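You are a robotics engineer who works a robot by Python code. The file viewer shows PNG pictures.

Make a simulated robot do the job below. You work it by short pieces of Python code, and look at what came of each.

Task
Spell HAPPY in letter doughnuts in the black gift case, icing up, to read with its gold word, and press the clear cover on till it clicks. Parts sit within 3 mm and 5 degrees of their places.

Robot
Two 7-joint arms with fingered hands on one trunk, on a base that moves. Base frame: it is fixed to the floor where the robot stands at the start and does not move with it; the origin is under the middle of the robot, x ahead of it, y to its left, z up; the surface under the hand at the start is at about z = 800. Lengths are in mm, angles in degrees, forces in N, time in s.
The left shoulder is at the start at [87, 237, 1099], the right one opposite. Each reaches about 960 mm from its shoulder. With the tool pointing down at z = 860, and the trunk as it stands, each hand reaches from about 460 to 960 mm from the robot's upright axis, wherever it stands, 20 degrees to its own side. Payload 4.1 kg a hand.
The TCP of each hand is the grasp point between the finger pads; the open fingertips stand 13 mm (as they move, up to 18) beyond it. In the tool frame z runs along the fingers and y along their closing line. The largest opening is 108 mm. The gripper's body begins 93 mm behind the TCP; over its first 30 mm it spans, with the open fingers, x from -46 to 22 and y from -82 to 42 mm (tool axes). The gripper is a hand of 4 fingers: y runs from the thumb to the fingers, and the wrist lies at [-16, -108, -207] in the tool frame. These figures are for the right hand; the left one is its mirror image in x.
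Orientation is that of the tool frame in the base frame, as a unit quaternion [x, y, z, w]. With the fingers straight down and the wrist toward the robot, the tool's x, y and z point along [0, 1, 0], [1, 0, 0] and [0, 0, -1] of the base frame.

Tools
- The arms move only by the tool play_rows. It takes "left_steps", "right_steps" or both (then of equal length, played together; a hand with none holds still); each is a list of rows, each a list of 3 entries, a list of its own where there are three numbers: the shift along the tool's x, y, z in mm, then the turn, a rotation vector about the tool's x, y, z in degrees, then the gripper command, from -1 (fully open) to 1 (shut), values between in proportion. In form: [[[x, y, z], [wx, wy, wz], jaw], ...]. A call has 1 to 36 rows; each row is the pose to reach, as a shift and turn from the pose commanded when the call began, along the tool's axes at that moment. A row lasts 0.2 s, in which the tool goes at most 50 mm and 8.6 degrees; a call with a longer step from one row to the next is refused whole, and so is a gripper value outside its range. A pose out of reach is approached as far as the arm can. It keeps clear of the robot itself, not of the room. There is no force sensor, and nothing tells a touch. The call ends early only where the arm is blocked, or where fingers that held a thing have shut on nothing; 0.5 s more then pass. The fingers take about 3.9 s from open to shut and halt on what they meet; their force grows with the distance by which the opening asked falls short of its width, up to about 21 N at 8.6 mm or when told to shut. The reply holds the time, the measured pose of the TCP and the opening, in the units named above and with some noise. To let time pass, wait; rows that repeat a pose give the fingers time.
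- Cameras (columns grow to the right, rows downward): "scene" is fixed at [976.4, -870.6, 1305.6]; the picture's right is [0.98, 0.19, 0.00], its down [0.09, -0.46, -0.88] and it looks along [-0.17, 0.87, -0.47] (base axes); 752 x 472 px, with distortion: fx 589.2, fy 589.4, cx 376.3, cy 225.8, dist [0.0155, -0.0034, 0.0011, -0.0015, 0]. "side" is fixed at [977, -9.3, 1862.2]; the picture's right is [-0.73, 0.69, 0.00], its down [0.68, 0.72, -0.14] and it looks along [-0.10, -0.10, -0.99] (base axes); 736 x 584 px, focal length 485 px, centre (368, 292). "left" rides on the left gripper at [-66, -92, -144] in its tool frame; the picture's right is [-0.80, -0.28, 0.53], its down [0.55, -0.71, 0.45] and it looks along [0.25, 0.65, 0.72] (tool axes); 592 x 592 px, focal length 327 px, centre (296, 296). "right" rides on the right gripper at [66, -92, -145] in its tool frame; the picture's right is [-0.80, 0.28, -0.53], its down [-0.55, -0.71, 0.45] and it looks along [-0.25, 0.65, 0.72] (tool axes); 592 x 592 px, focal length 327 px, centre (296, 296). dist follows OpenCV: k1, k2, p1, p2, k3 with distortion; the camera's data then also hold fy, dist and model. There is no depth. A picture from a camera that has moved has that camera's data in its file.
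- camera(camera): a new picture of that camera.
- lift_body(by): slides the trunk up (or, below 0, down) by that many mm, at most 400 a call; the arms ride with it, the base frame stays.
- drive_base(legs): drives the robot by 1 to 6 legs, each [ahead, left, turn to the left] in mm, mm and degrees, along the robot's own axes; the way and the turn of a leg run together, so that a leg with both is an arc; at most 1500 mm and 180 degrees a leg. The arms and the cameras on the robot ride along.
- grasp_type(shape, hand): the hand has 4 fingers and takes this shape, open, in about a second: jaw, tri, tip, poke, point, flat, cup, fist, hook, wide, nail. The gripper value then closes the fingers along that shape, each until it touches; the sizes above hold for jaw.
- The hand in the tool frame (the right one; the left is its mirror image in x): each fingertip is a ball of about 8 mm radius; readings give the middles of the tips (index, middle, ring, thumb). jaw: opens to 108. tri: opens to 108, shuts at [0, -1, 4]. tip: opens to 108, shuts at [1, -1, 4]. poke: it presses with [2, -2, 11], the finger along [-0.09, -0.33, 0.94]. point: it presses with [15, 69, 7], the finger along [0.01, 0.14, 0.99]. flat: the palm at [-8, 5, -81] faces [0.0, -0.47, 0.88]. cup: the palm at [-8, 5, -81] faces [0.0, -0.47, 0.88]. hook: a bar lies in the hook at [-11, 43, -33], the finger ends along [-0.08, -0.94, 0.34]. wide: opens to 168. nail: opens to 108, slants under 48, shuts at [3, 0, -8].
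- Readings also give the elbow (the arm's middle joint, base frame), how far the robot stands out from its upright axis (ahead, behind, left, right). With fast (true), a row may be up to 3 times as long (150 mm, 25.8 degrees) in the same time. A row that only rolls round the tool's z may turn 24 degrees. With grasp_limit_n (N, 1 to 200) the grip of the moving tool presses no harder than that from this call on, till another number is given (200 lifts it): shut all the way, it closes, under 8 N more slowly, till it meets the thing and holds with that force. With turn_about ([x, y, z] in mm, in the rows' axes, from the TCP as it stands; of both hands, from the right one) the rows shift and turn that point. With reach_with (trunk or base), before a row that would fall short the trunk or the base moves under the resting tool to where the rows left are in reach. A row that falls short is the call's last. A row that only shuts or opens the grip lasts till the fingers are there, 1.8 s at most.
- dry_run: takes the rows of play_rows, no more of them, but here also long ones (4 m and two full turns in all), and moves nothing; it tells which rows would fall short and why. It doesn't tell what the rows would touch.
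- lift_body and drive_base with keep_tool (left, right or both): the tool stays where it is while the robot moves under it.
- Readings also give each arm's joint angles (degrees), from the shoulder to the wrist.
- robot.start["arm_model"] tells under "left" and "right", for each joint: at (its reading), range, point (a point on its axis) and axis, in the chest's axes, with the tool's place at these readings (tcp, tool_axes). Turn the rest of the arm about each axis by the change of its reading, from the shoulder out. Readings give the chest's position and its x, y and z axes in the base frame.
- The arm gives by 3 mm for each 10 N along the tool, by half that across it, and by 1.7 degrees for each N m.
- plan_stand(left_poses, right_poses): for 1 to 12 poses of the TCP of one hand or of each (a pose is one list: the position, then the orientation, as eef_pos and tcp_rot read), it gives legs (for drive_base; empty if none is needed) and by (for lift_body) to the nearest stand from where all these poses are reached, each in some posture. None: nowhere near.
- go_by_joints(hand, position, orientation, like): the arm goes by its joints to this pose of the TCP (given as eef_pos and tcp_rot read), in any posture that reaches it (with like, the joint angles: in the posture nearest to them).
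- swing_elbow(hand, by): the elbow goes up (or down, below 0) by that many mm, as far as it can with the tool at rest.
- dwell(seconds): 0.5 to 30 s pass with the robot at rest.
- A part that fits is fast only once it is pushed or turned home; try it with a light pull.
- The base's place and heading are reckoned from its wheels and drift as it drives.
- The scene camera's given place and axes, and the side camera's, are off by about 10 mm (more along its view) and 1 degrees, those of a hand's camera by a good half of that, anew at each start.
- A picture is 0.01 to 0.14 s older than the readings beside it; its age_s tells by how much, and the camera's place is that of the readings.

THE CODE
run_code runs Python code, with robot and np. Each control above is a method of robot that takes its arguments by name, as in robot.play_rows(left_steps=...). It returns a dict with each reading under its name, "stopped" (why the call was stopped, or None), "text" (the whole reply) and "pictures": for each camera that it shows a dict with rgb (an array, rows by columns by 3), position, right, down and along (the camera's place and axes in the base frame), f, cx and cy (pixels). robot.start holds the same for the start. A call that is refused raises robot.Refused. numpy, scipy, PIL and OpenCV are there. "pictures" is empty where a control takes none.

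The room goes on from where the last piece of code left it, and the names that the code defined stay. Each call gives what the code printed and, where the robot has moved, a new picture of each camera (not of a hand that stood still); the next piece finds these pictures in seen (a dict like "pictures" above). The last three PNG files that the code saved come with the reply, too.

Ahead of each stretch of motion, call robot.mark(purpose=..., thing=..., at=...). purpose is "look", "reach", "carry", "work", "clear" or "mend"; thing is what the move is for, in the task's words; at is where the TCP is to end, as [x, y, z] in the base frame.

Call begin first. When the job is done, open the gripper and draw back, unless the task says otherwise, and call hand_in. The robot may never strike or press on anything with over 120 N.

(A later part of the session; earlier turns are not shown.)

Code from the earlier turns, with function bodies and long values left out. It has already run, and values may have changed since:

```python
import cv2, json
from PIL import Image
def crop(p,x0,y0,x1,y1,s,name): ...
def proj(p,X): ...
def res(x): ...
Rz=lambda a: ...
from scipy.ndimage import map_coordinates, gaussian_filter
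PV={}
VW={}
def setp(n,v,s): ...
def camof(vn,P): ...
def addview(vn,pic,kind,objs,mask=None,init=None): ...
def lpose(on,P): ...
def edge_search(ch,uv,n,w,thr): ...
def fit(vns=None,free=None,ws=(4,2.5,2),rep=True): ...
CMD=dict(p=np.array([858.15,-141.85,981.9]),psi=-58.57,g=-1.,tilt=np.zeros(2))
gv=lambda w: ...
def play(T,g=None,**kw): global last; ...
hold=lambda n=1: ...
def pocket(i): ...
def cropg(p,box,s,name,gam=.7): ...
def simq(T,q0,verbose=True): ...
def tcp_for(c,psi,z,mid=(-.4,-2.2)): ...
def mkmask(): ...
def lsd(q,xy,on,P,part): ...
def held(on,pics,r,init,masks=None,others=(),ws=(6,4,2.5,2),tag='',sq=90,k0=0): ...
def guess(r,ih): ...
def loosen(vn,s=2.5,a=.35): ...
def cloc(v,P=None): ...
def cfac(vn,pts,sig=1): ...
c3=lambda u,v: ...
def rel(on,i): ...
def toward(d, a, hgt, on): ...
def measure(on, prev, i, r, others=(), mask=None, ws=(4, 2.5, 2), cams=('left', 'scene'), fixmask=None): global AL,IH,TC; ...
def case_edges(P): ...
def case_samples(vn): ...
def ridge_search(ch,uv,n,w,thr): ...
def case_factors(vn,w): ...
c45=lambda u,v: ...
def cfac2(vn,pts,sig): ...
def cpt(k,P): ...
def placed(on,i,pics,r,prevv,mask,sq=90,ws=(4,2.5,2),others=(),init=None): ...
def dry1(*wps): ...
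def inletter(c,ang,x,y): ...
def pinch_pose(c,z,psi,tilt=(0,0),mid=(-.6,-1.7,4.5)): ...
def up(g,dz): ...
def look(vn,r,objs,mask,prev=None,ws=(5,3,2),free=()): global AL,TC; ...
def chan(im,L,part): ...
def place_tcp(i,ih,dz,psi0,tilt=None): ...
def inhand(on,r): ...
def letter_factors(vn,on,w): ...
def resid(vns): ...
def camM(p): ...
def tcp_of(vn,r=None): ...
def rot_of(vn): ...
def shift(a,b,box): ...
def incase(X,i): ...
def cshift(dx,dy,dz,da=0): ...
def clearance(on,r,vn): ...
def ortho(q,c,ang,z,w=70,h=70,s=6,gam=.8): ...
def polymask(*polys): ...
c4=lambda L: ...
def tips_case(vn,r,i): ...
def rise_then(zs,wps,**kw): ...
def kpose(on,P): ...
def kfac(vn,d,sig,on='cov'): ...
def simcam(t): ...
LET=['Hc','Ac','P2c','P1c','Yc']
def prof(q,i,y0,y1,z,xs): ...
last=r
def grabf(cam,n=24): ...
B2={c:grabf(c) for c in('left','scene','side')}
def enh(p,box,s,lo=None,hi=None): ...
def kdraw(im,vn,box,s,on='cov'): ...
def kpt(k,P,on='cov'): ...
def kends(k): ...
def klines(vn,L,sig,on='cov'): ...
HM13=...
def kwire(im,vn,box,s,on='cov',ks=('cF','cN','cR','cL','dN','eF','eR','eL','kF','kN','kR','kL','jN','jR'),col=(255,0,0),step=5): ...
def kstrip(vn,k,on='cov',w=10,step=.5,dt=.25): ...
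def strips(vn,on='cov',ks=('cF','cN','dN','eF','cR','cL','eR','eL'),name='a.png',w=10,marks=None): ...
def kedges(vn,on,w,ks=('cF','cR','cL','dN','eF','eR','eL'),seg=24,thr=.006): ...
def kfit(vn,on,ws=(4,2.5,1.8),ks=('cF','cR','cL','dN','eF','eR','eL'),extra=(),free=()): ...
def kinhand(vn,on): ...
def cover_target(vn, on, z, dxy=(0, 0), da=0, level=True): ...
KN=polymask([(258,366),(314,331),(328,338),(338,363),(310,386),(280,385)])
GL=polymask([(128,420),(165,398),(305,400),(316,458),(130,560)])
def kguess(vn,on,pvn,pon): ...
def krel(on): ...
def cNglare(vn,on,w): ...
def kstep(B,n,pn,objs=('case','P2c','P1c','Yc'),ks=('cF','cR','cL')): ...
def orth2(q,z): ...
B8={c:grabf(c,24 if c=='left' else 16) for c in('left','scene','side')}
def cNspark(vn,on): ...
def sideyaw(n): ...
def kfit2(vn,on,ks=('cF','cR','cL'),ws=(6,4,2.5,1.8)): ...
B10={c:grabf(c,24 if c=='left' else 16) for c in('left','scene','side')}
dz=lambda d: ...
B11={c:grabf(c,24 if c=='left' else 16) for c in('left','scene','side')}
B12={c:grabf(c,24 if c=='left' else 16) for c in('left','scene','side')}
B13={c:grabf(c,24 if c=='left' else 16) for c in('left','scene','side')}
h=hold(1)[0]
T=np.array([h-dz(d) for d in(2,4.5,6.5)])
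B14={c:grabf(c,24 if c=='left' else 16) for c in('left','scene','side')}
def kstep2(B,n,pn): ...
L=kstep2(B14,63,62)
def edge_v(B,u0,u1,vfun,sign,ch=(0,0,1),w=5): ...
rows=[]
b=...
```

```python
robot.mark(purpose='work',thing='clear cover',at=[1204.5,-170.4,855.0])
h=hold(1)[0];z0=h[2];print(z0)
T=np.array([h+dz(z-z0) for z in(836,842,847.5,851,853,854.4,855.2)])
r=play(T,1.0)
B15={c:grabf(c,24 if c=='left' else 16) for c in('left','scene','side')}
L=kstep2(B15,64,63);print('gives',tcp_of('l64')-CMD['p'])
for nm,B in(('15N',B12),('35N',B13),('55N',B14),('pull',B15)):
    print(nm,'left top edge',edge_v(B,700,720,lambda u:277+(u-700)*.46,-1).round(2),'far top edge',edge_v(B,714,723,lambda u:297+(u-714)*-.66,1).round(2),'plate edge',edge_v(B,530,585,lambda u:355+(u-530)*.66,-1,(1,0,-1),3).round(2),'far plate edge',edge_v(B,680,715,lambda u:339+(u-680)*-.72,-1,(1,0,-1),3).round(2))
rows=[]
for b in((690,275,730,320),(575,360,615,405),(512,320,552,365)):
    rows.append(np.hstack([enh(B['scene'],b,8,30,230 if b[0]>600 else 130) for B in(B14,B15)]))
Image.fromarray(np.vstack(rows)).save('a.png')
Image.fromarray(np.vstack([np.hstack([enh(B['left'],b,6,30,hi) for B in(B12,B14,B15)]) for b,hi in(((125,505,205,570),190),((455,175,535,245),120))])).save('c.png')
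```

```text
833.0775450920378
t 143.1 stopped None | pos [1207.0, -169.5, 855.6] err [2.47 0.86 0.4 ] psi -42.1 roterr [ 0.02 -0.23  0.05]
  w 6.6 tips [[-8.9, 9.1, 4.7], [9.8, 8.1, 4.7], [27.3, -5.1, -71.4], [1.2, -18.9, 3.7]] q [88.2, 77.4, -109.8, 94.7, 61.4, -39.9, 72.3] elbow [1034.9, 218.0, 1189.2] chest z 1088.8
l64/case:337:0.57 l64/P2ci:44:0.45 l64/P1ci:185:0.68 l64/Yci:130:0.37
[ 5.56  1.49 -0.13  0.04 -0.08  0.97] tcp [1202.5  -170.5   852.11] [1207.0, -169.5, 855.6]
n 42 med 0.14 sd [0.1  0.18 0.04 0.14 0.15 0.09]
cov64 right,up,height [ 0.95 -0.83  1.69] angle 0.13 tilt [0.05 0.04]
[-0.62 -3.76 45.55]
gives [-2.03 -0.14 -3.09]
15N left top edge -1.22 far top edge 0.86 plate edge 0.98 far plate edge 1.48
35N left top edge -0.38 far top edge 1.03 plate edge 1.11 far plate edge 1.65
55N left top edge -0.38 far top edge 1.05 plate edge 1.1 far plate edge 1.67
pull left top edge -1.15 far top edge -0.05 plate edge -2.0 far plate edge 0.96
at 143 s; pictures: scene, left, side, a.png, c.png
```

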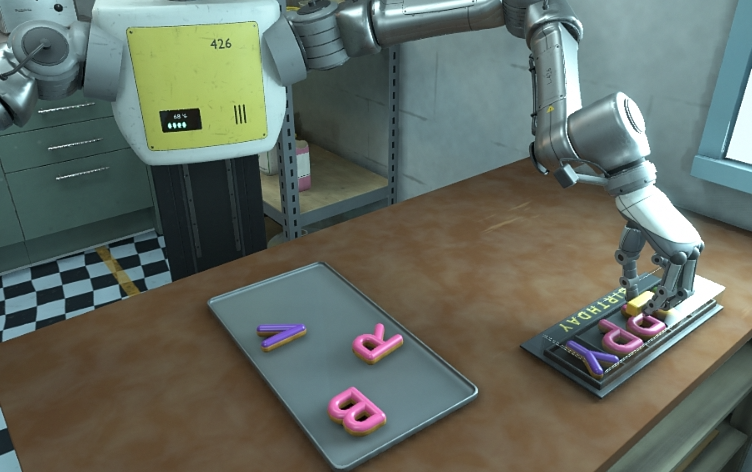

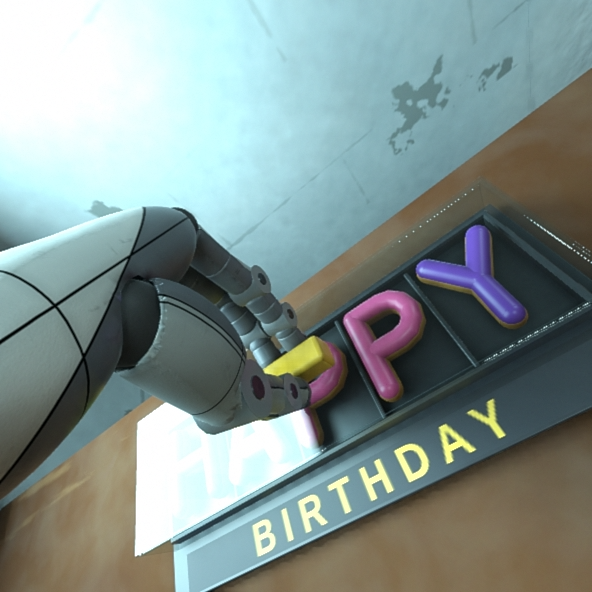

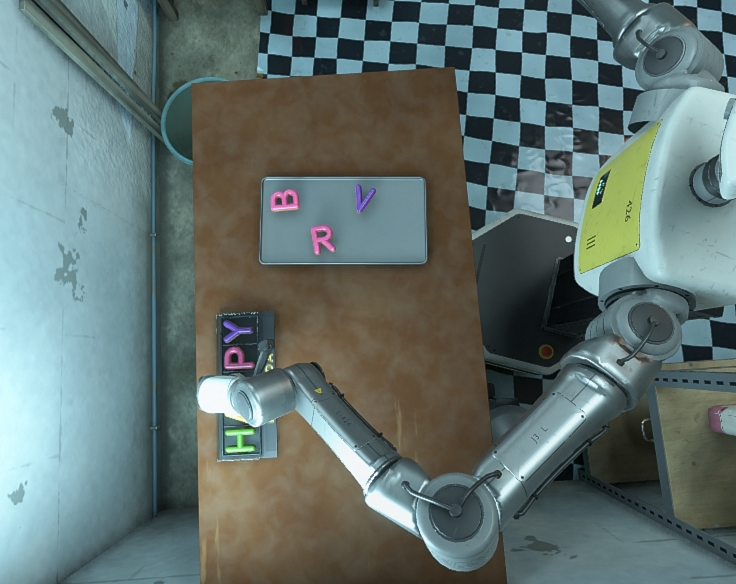

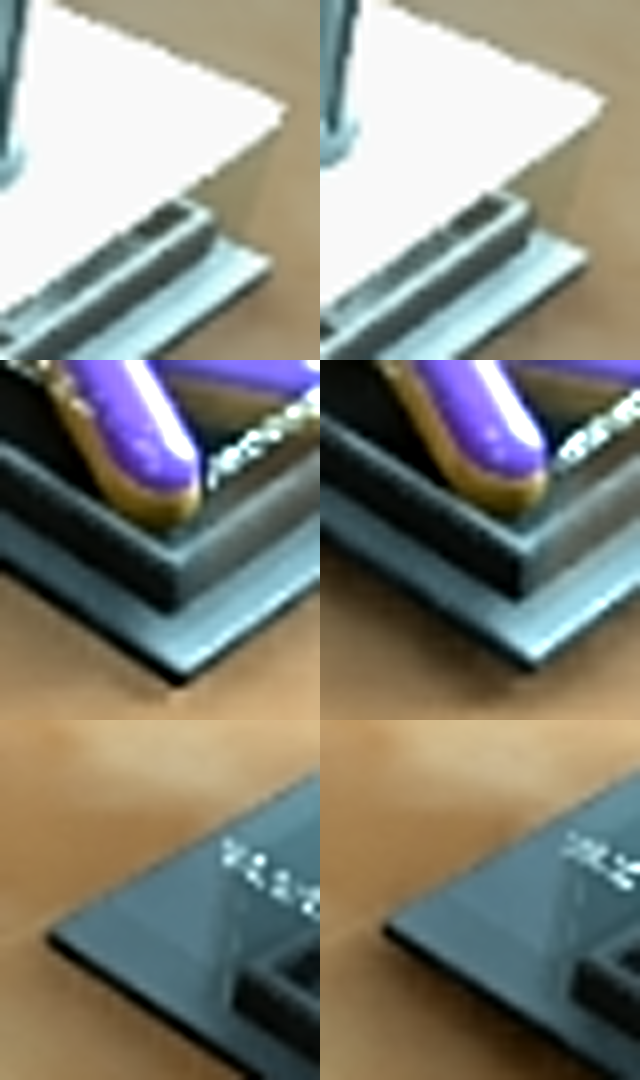

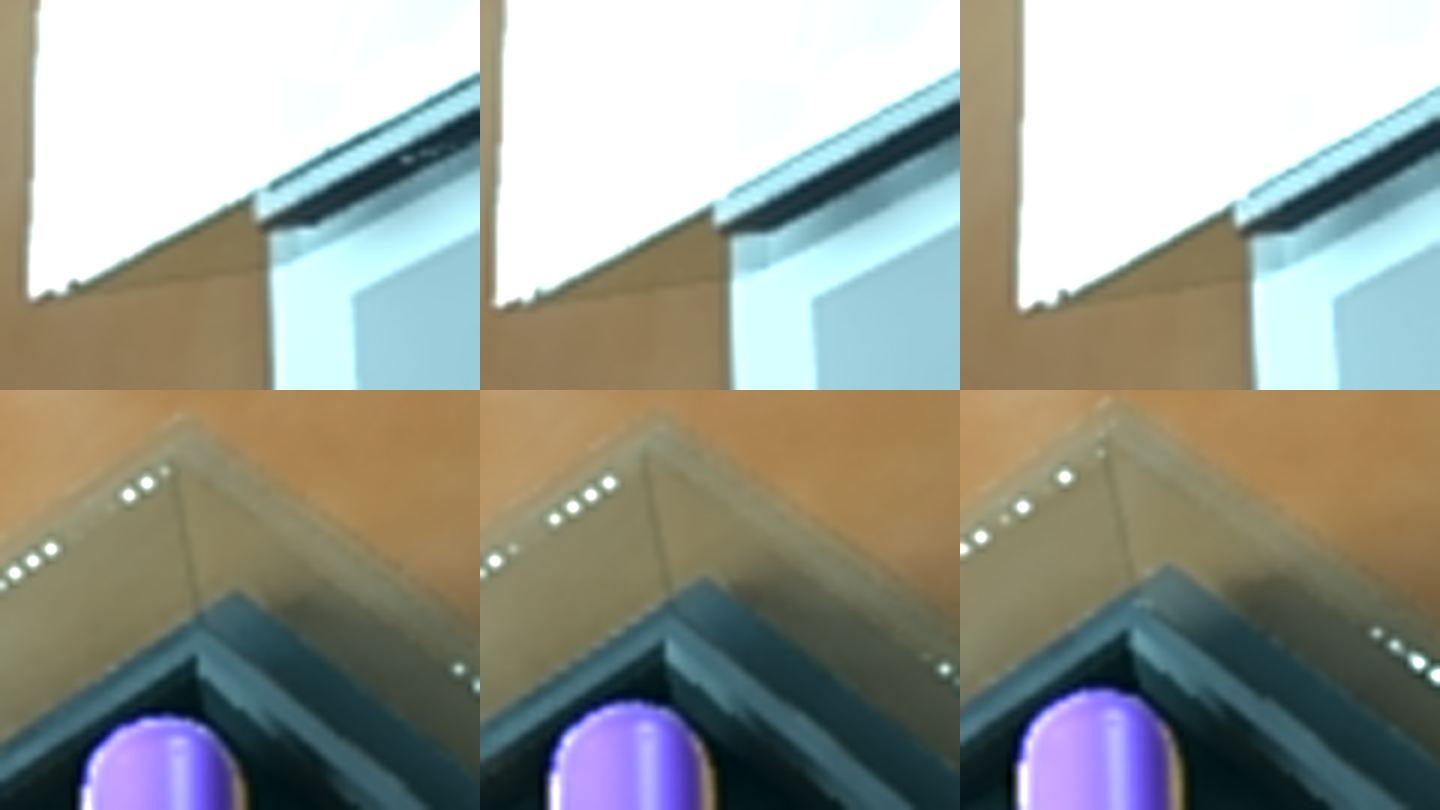

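```python
h=hold(1)[0];z0=h[2]
robot.mark(purpose='work',thing='clear cover',at=[1204.5,-170.4,851.5])
r=play(np.array([h+dz(z-z0) for z in(854.4,853.2,852.1,851.5)]),1.0)
T0,T1=rise_then([3,12,26],[(1190,-150,915,-44,0,0),(1130,-30,950,-52,0,0)],ramp=2)
robot.mark(purpose='clear',thing='clear cover',at=[1130,-30,950])
r=play(hold(1),gv(26))
print(r['left_grip_width'])
assert r['left_grip_width']>19
T=np.vstack([T0,T1]);g=np.r_[[gv(26)]*2,np.linspace(gv(34),-1,len(T)-2)]
r=play(T,g)
B16={c:grabf(c,24 if c=='left' else 16) for c in('left','scene','side')}
crop(B16['scene'],500,250,740,410,5,'a.png');crop(B16['left'],200,120,500,420,4,'b.png')
```

```text
t 144.2 stopped None | pos [1206.3, -170.3, 851.6] err [1.77 0.06 0.1 ] psi -42.1 roterr [ 0.02 -0.23  0.05]
  w 7.4 tips [[-8.9, 9.1, 4.7], [9.8, 8.1, 4.7], [27.3, -5.1, -71.4], [1.2, -18.9, 3.7]] q [87.9, 77.1, -109.7, 94.4, 61.1, -39.7, 72.6] elbow [1036.3, 221.5, 1184.7] chest z 1088.9
t 145.6 stopped None | pos [1206.0, -170.5, 851.7] err [ 1.47 -0.14  0.2 ] psi -42.1 roterr [ 0.02 -0.23  0.05]
  w 24.1 tips [[-9.6, 21.3, 5.7], [8.9, 20.5, 3.7], [27.4, -6.9, -61.1], [1.0, -21.8, 4.6]] q [87.9, 77.1, -109.7, 94.4, 61.2, -39.7, 72.5] elbow [1036.3, 221.5, 1184.7] chest z 1088.9
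24.1
t 148.3 stopped None | pos [1133.0, -29.9, 950.6] err [3.  0.1 0.6] psi -52.2 roterr [-0.14 -0.29  0.19]
  w 76.2 tips [[-10.7, 44.5, 3.9], [8.6, 45.3, 4.0], [27.5, -6.2, -59.9], [5.4, -44.3, 2.9]] q [96.9, 105.2, -106.7, 123.0, 68.0, -45.5, 55.4] elbow [992.0, 397.8, 1223.1] chest z 1090.9
at 149 s; pictures: scene, left, side, a.png, b.png
```

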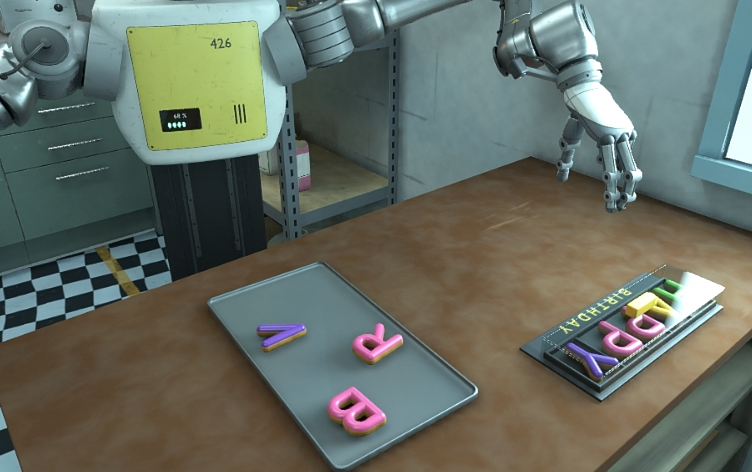

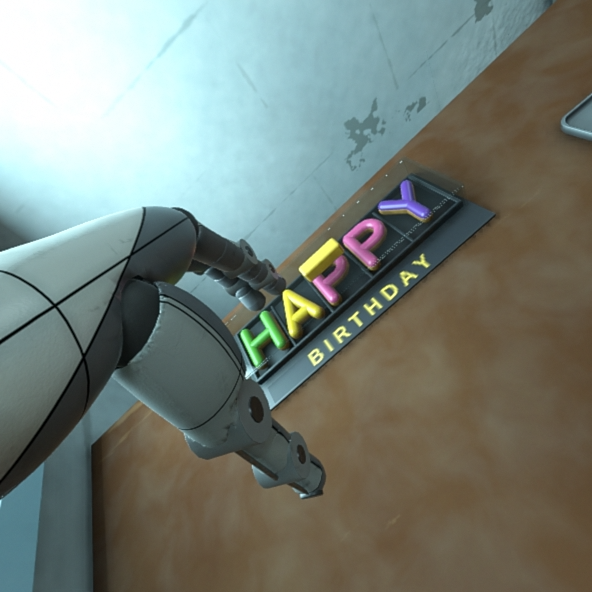

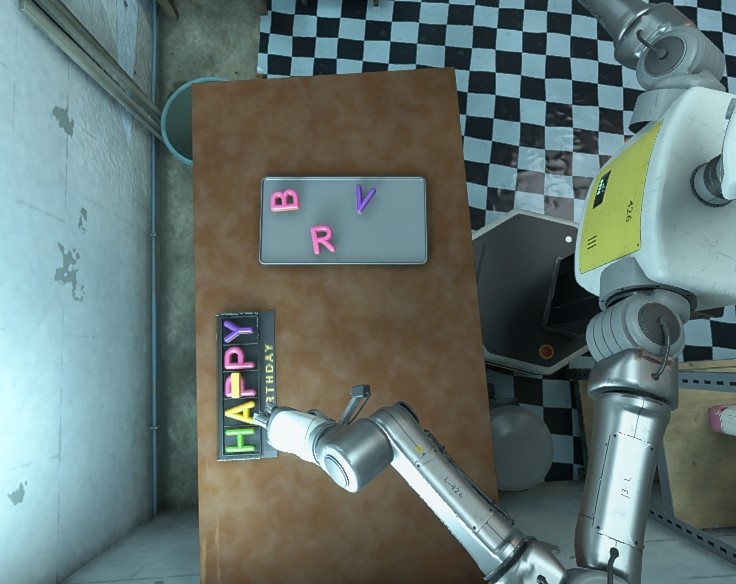

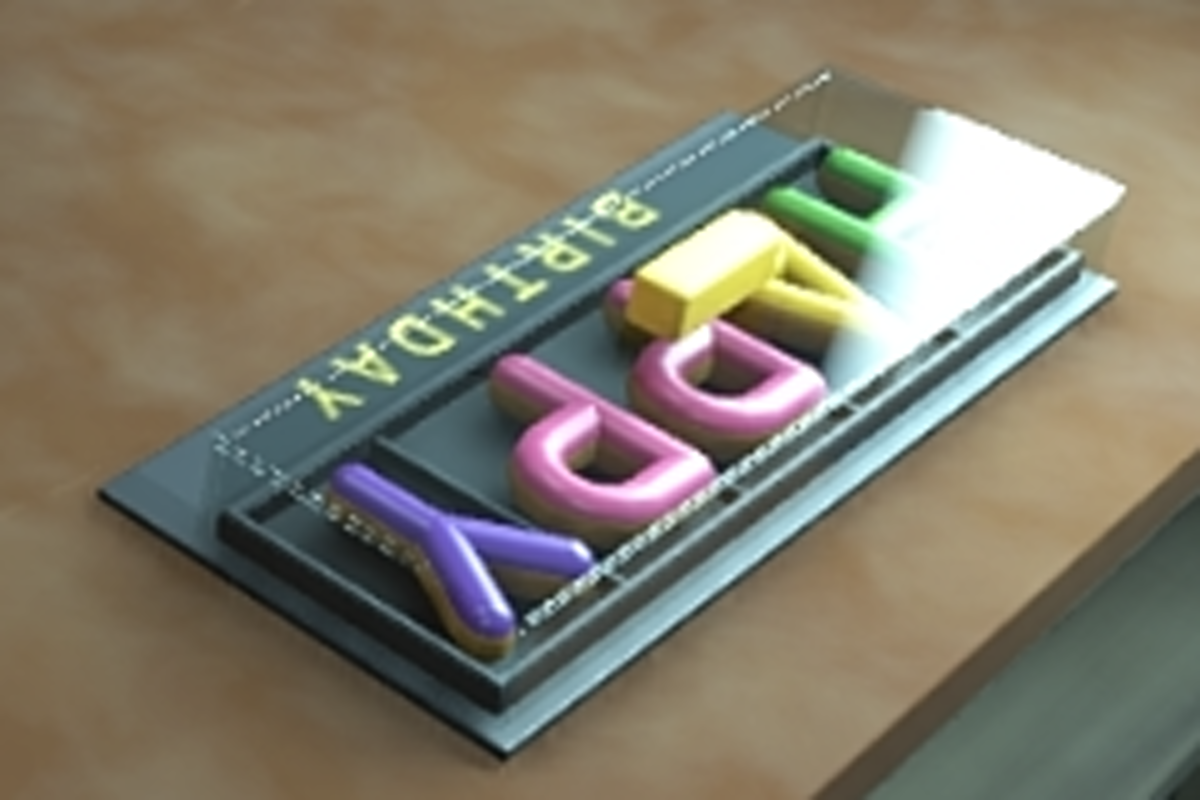

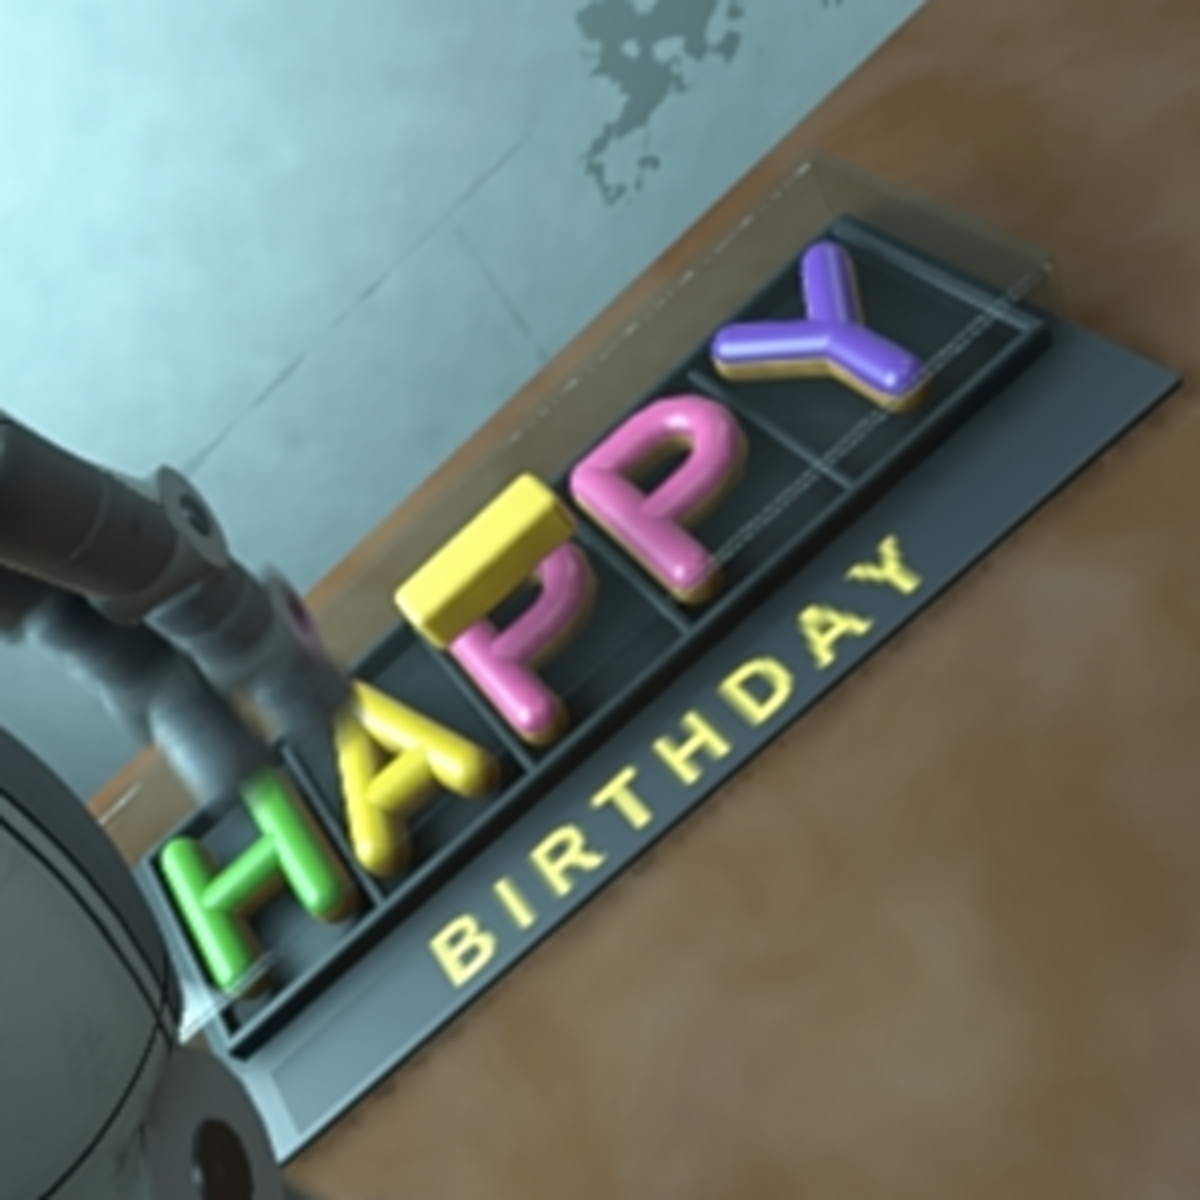

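```python
B17={c:grabf(c,24 if c=='left' else 16) for c in('left','scene','side')}
old=PV['case'].copy();relold=[(incase(lpose(on,PV)[0],i),PV[on][2]-old[2]) for i,on in enumerate(LET)];kold=incase(kpose('cov63',PV)[0],2)
def setlet():
    for i,on in enumerate(LET):
        t=pocket(i)+Rz(PV['case'][2]-90)@relold[i][0];setp(on,[t[0],t[1],PV['case'][2]+relold[i][1]],[10,10,15])
setp('case',old+[2.5,-1.2,.9,0],[5,5,2,.01]);setlet()
addview('sc65',B17['scene'],'scene',['case']);VW['sc65']['occ']=LET;addview('si65',B17['side'],'side',['case']);VW['si65']['occ']=LET
fit(['sc65','si65'],['case'],ws=(2,1.5,1.5));print('case',PV['case'],'moved',PV['case']-old);setlet()
M65=polymask([(0,240),(140,200),(190,203),(250,235),(280,265),(285,290),(262,310),(240,305),(225,310),(246,350),(250,378),(272,405),(330,480),(320,505),(180,460),(0,505)],[(296,268),(331,235),(346,252),(311,285)])
addview('l65',B17['left'],'left',['case'],M65);VW['l65']['occ']=LET;loosen('l65',2,.25)
fit(['l65'],['vl65'],ws=(3,2.5,2));print(PV['vl65'])
VW['l65']['objs']=['case']+LET;fit(['l65'],['vl65']+LET,ws=(3,2.5,2))
for i,on in enumerate(LET): rel(on,i)
t=cloc(kold);setp('cov65',[t[0],t[1],PV['case'][2]+.11,t[2],.15,.24],[1,1,.05,2,.3,.3])
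b=(510,240,740,410);Image.fromarray(kwire(enh(B17['scene'],b,6,0,170),'sc65',b,6,'cov65',ks=('cF','cN','cR','cL','kF','kN','kR','jR','jF'),step=8)).save('c.png')
q=camof('l65',PV);Image.fromarray(np.vstack([ortho(q,pocket(2),PV['case'][2],815,165,60,4),ortho(camof('si65',PV),pocket(2),PV['case'][2],814,165,60,4)])).save('a.png')
for nm,B in(('15N',B12),('55N',B14),('end',B17)):
    print(nm,'left top edge',edge_v(B,700,720,lambda u:277+(u-700)*.46,-1).round(2),'far top edge',edge_v(B,714,723,lambda u:297+(u-714)*-.66,1).round(2),'plate edge',edge_v(B,530,585,lambda u:355+(u-530)*.66,-1,(1,0,-1),3).round(2),'far plate edge',edge_v(B,700,718,lambda u:339+(u-680)*-.72,-1,(1,0,-1),3).round(2))
L=kfit('l65','cov65',ws=(2,1.5),ks=('cF','cR'));krel('cov65')
```

```text
sc65/case:536:0.12 si65/case:259:0.29
case [1203.34 -167.78  -41.18  804.9 ] moved [ 2.19 -0.58  0.94  0.  ]
l65/case:413:0.28
[ 1.16 -0.81 -1.84  0.02  0.06 -0.12]
l65/case:410:0.28 l65/Hci:164:0.22 l65/Aci:123:0.13 l65/P2ci:88:0.19 l65/P1ci:158:0.17 l65/Yci:142:0.17
Hc vs pocket 0 right,up,height [-0.97  1.73  0.45] angle 0.2 tilt []
Ac vs pocket 1 right,up,height [-2.12  1.7   0.45] angle -1.6 tilt []
P2c vs pocket 2 right,up,height [-0.63 -0.51  0.45] angle -0.7 tilt []
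P1c vs pocket 3 right,up,height [0.38 0.69 0.45] angle -0.9 tilt []
Yc vs pocket 4 right,up,height [0.37 1.65 0.45] angle -0.1 tilt []
15N left top edge -1.22 far top edge 0.86 plate edge 0.98 far plate edge 1.48
55N left top edge -0.38 far top edge 1.05 plate edge 1.1 far plate edge 1.68
end left top edge -0.82 far top edge 0.07 plate edge 0.64 far plate edge 1.02
cov65 [1201.41 -167.99  -41.08  806.4     0.2     0.31] sd [0.38 0.87 0.05 0.75 0.28 0.15] n 41 med 0.17
cov65 right,up,height [ 1.43 -1.32  1.5 ] angle 0.10 tilt [0.2  0.31]
at 149 s; pictures: c.png, a.png
```

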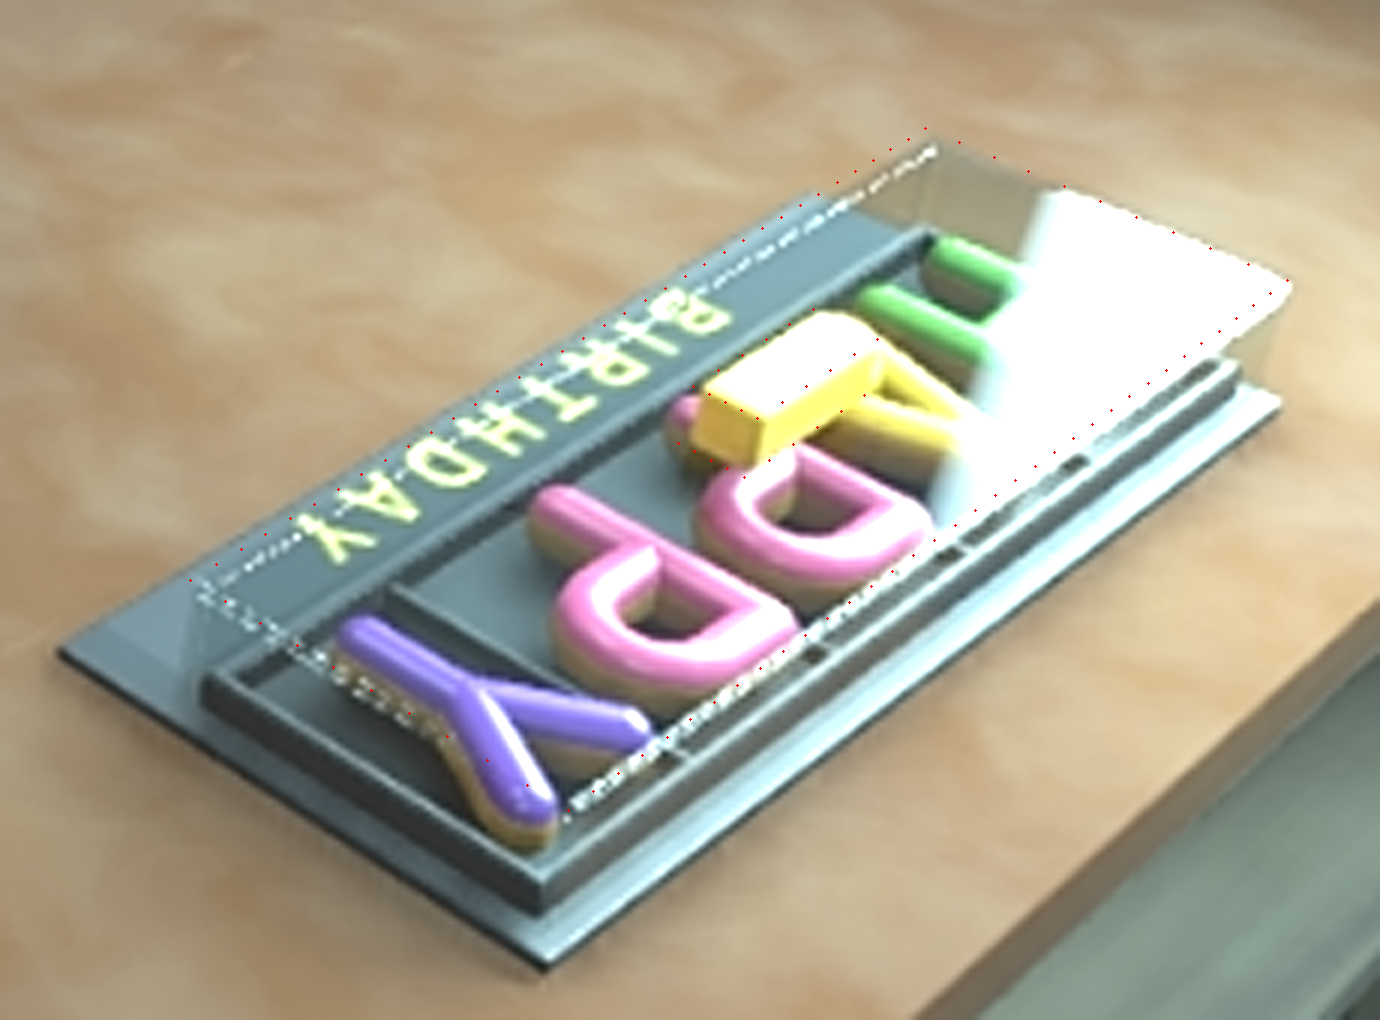

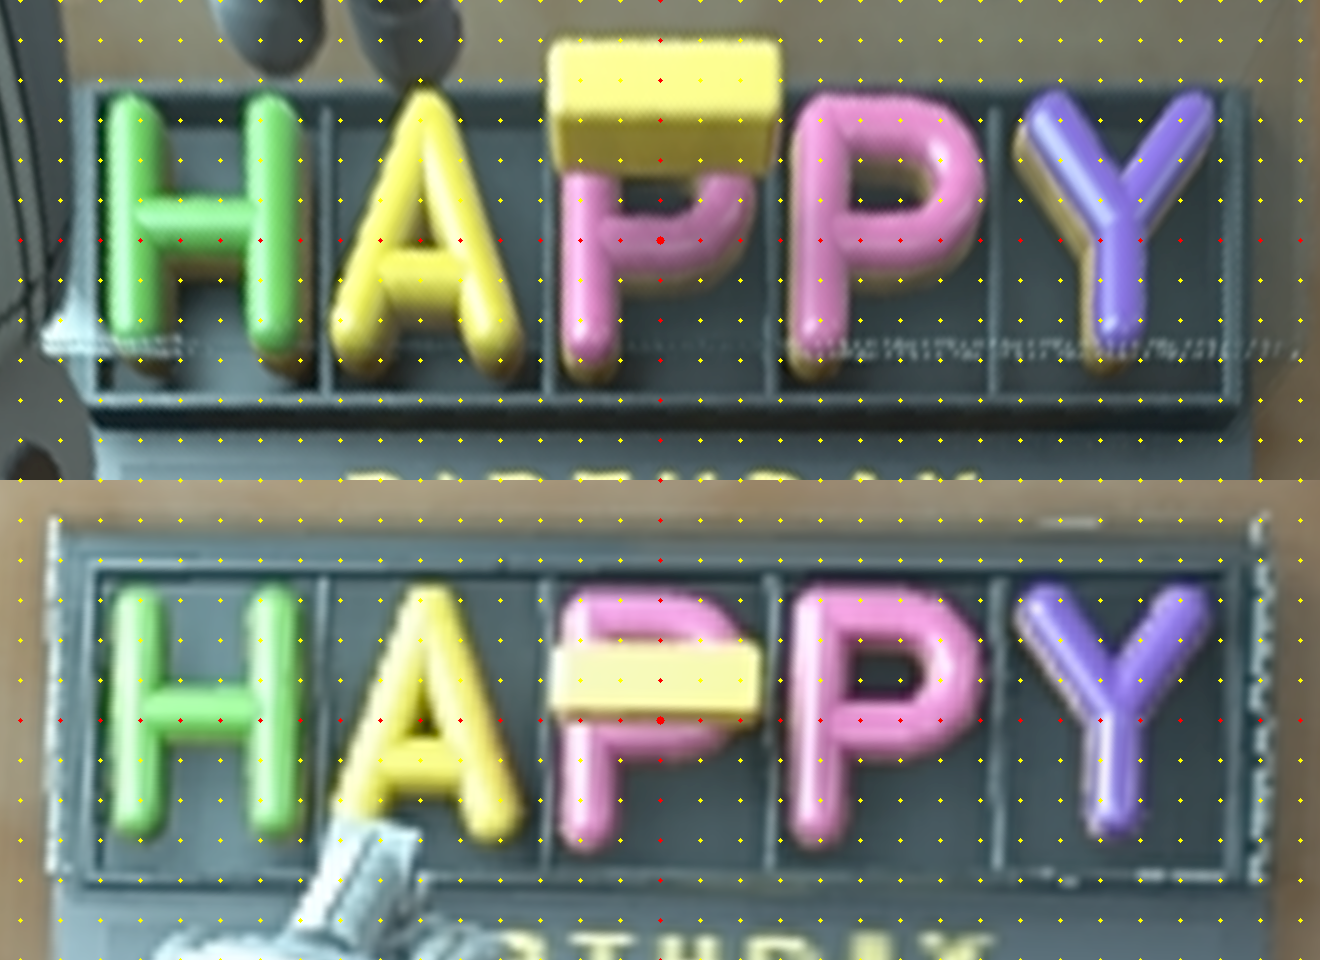

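```python
def oraw(q,c,z,s=3):
    xs=(np.arange(330*s)+.5)/s-165;ys=80-(np.arange(160*s)+.5)/s;X,Y=np.meshgrid(xs,ys)
    W=np.c_[X.ravel(),Y.ravel(),0*X.ravel()]@Rz(c[2]-90).T+[c[0],c[1],z];uv=(proj(q,W)-.5).astype(np.float32)
    return cv2.remap(q['rgbf'].astype(np.float32),uv[:,0].reshape(X.shape),uv[:,1].reshape(X.shape),cv2.INTER_CUBIC).mean(-1)
def ecc(a,b,box,s=3):
    x0,x1,y0,y1=box;sl=np.s_[int((80-y1)*s):int((80-y0)*s),int((x0+165)*s):int((x1+165)*s)]
    f=lambda m:np.ascontiguousarray((m-gaussian_filter(m,25))[sl],dtype=np.float32)
    cc,W=cv2.findTransformECC(f(a),f(b),np.eye(2,3,dtype=np.float32),cv2.MOTION_TRANSLATION,(3,100,1e-6));return np.round([W[0,2]/s,-W[1,2]/s,cc],2)
a=oraw(camof('si51',PV),old,816);b=oraw(camof('si65',PV),PV['case'],816)
for nm,bx in(('H',(-141,-87,-20,40)),('A',(-84,-30,-20,40)),('P',(-27,27,-38,-6)),('P',(30,84,-36,38)),('Y',(86,140,-36,38)),('gold word',(5,92,-72,-48))): print(nm,ecc(a,b,bx))
# the same hand view with the letters' height above the case left free
sv3={k:v.copy() for k,v in PV.items()}
for fo in(.45,1.2):
    PV['cdim'][10]=fo;VW['l65']['objs']=LET;fit(['l65'],LET,ws=(2,),rep=False);print(fo,[incase(lpose(on,PV)[0],i)[:2].round(1).tolist() for i,on in enumerate(LET)])
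PV.update(sv3)
```

```text
H [0.07 0.04 0.97]
A [ 0.04 -0.06  0.97]
P [-0.19  0.27  0.95]
P [ 0.06 -0.03  0.97]
Y [ 0.23 -0.07  0.98]
gold word [-0.07 -0.19  0.98]
0.45 [[-1.0, 1.7], [-2.1, 1.7], [-0.6, -0.5], [0.4, 0.7], [0.4, 1.7]]
1.2 [[-0.7, 1.1], [-2.0, 1.0], [-0.6, -1.2], [0.2, -0.0], [0.0, 1.0]]
at 149 s; pictures: none, as the robot has not moved
```

Request:
hand_in()

```text
Handed in.
```

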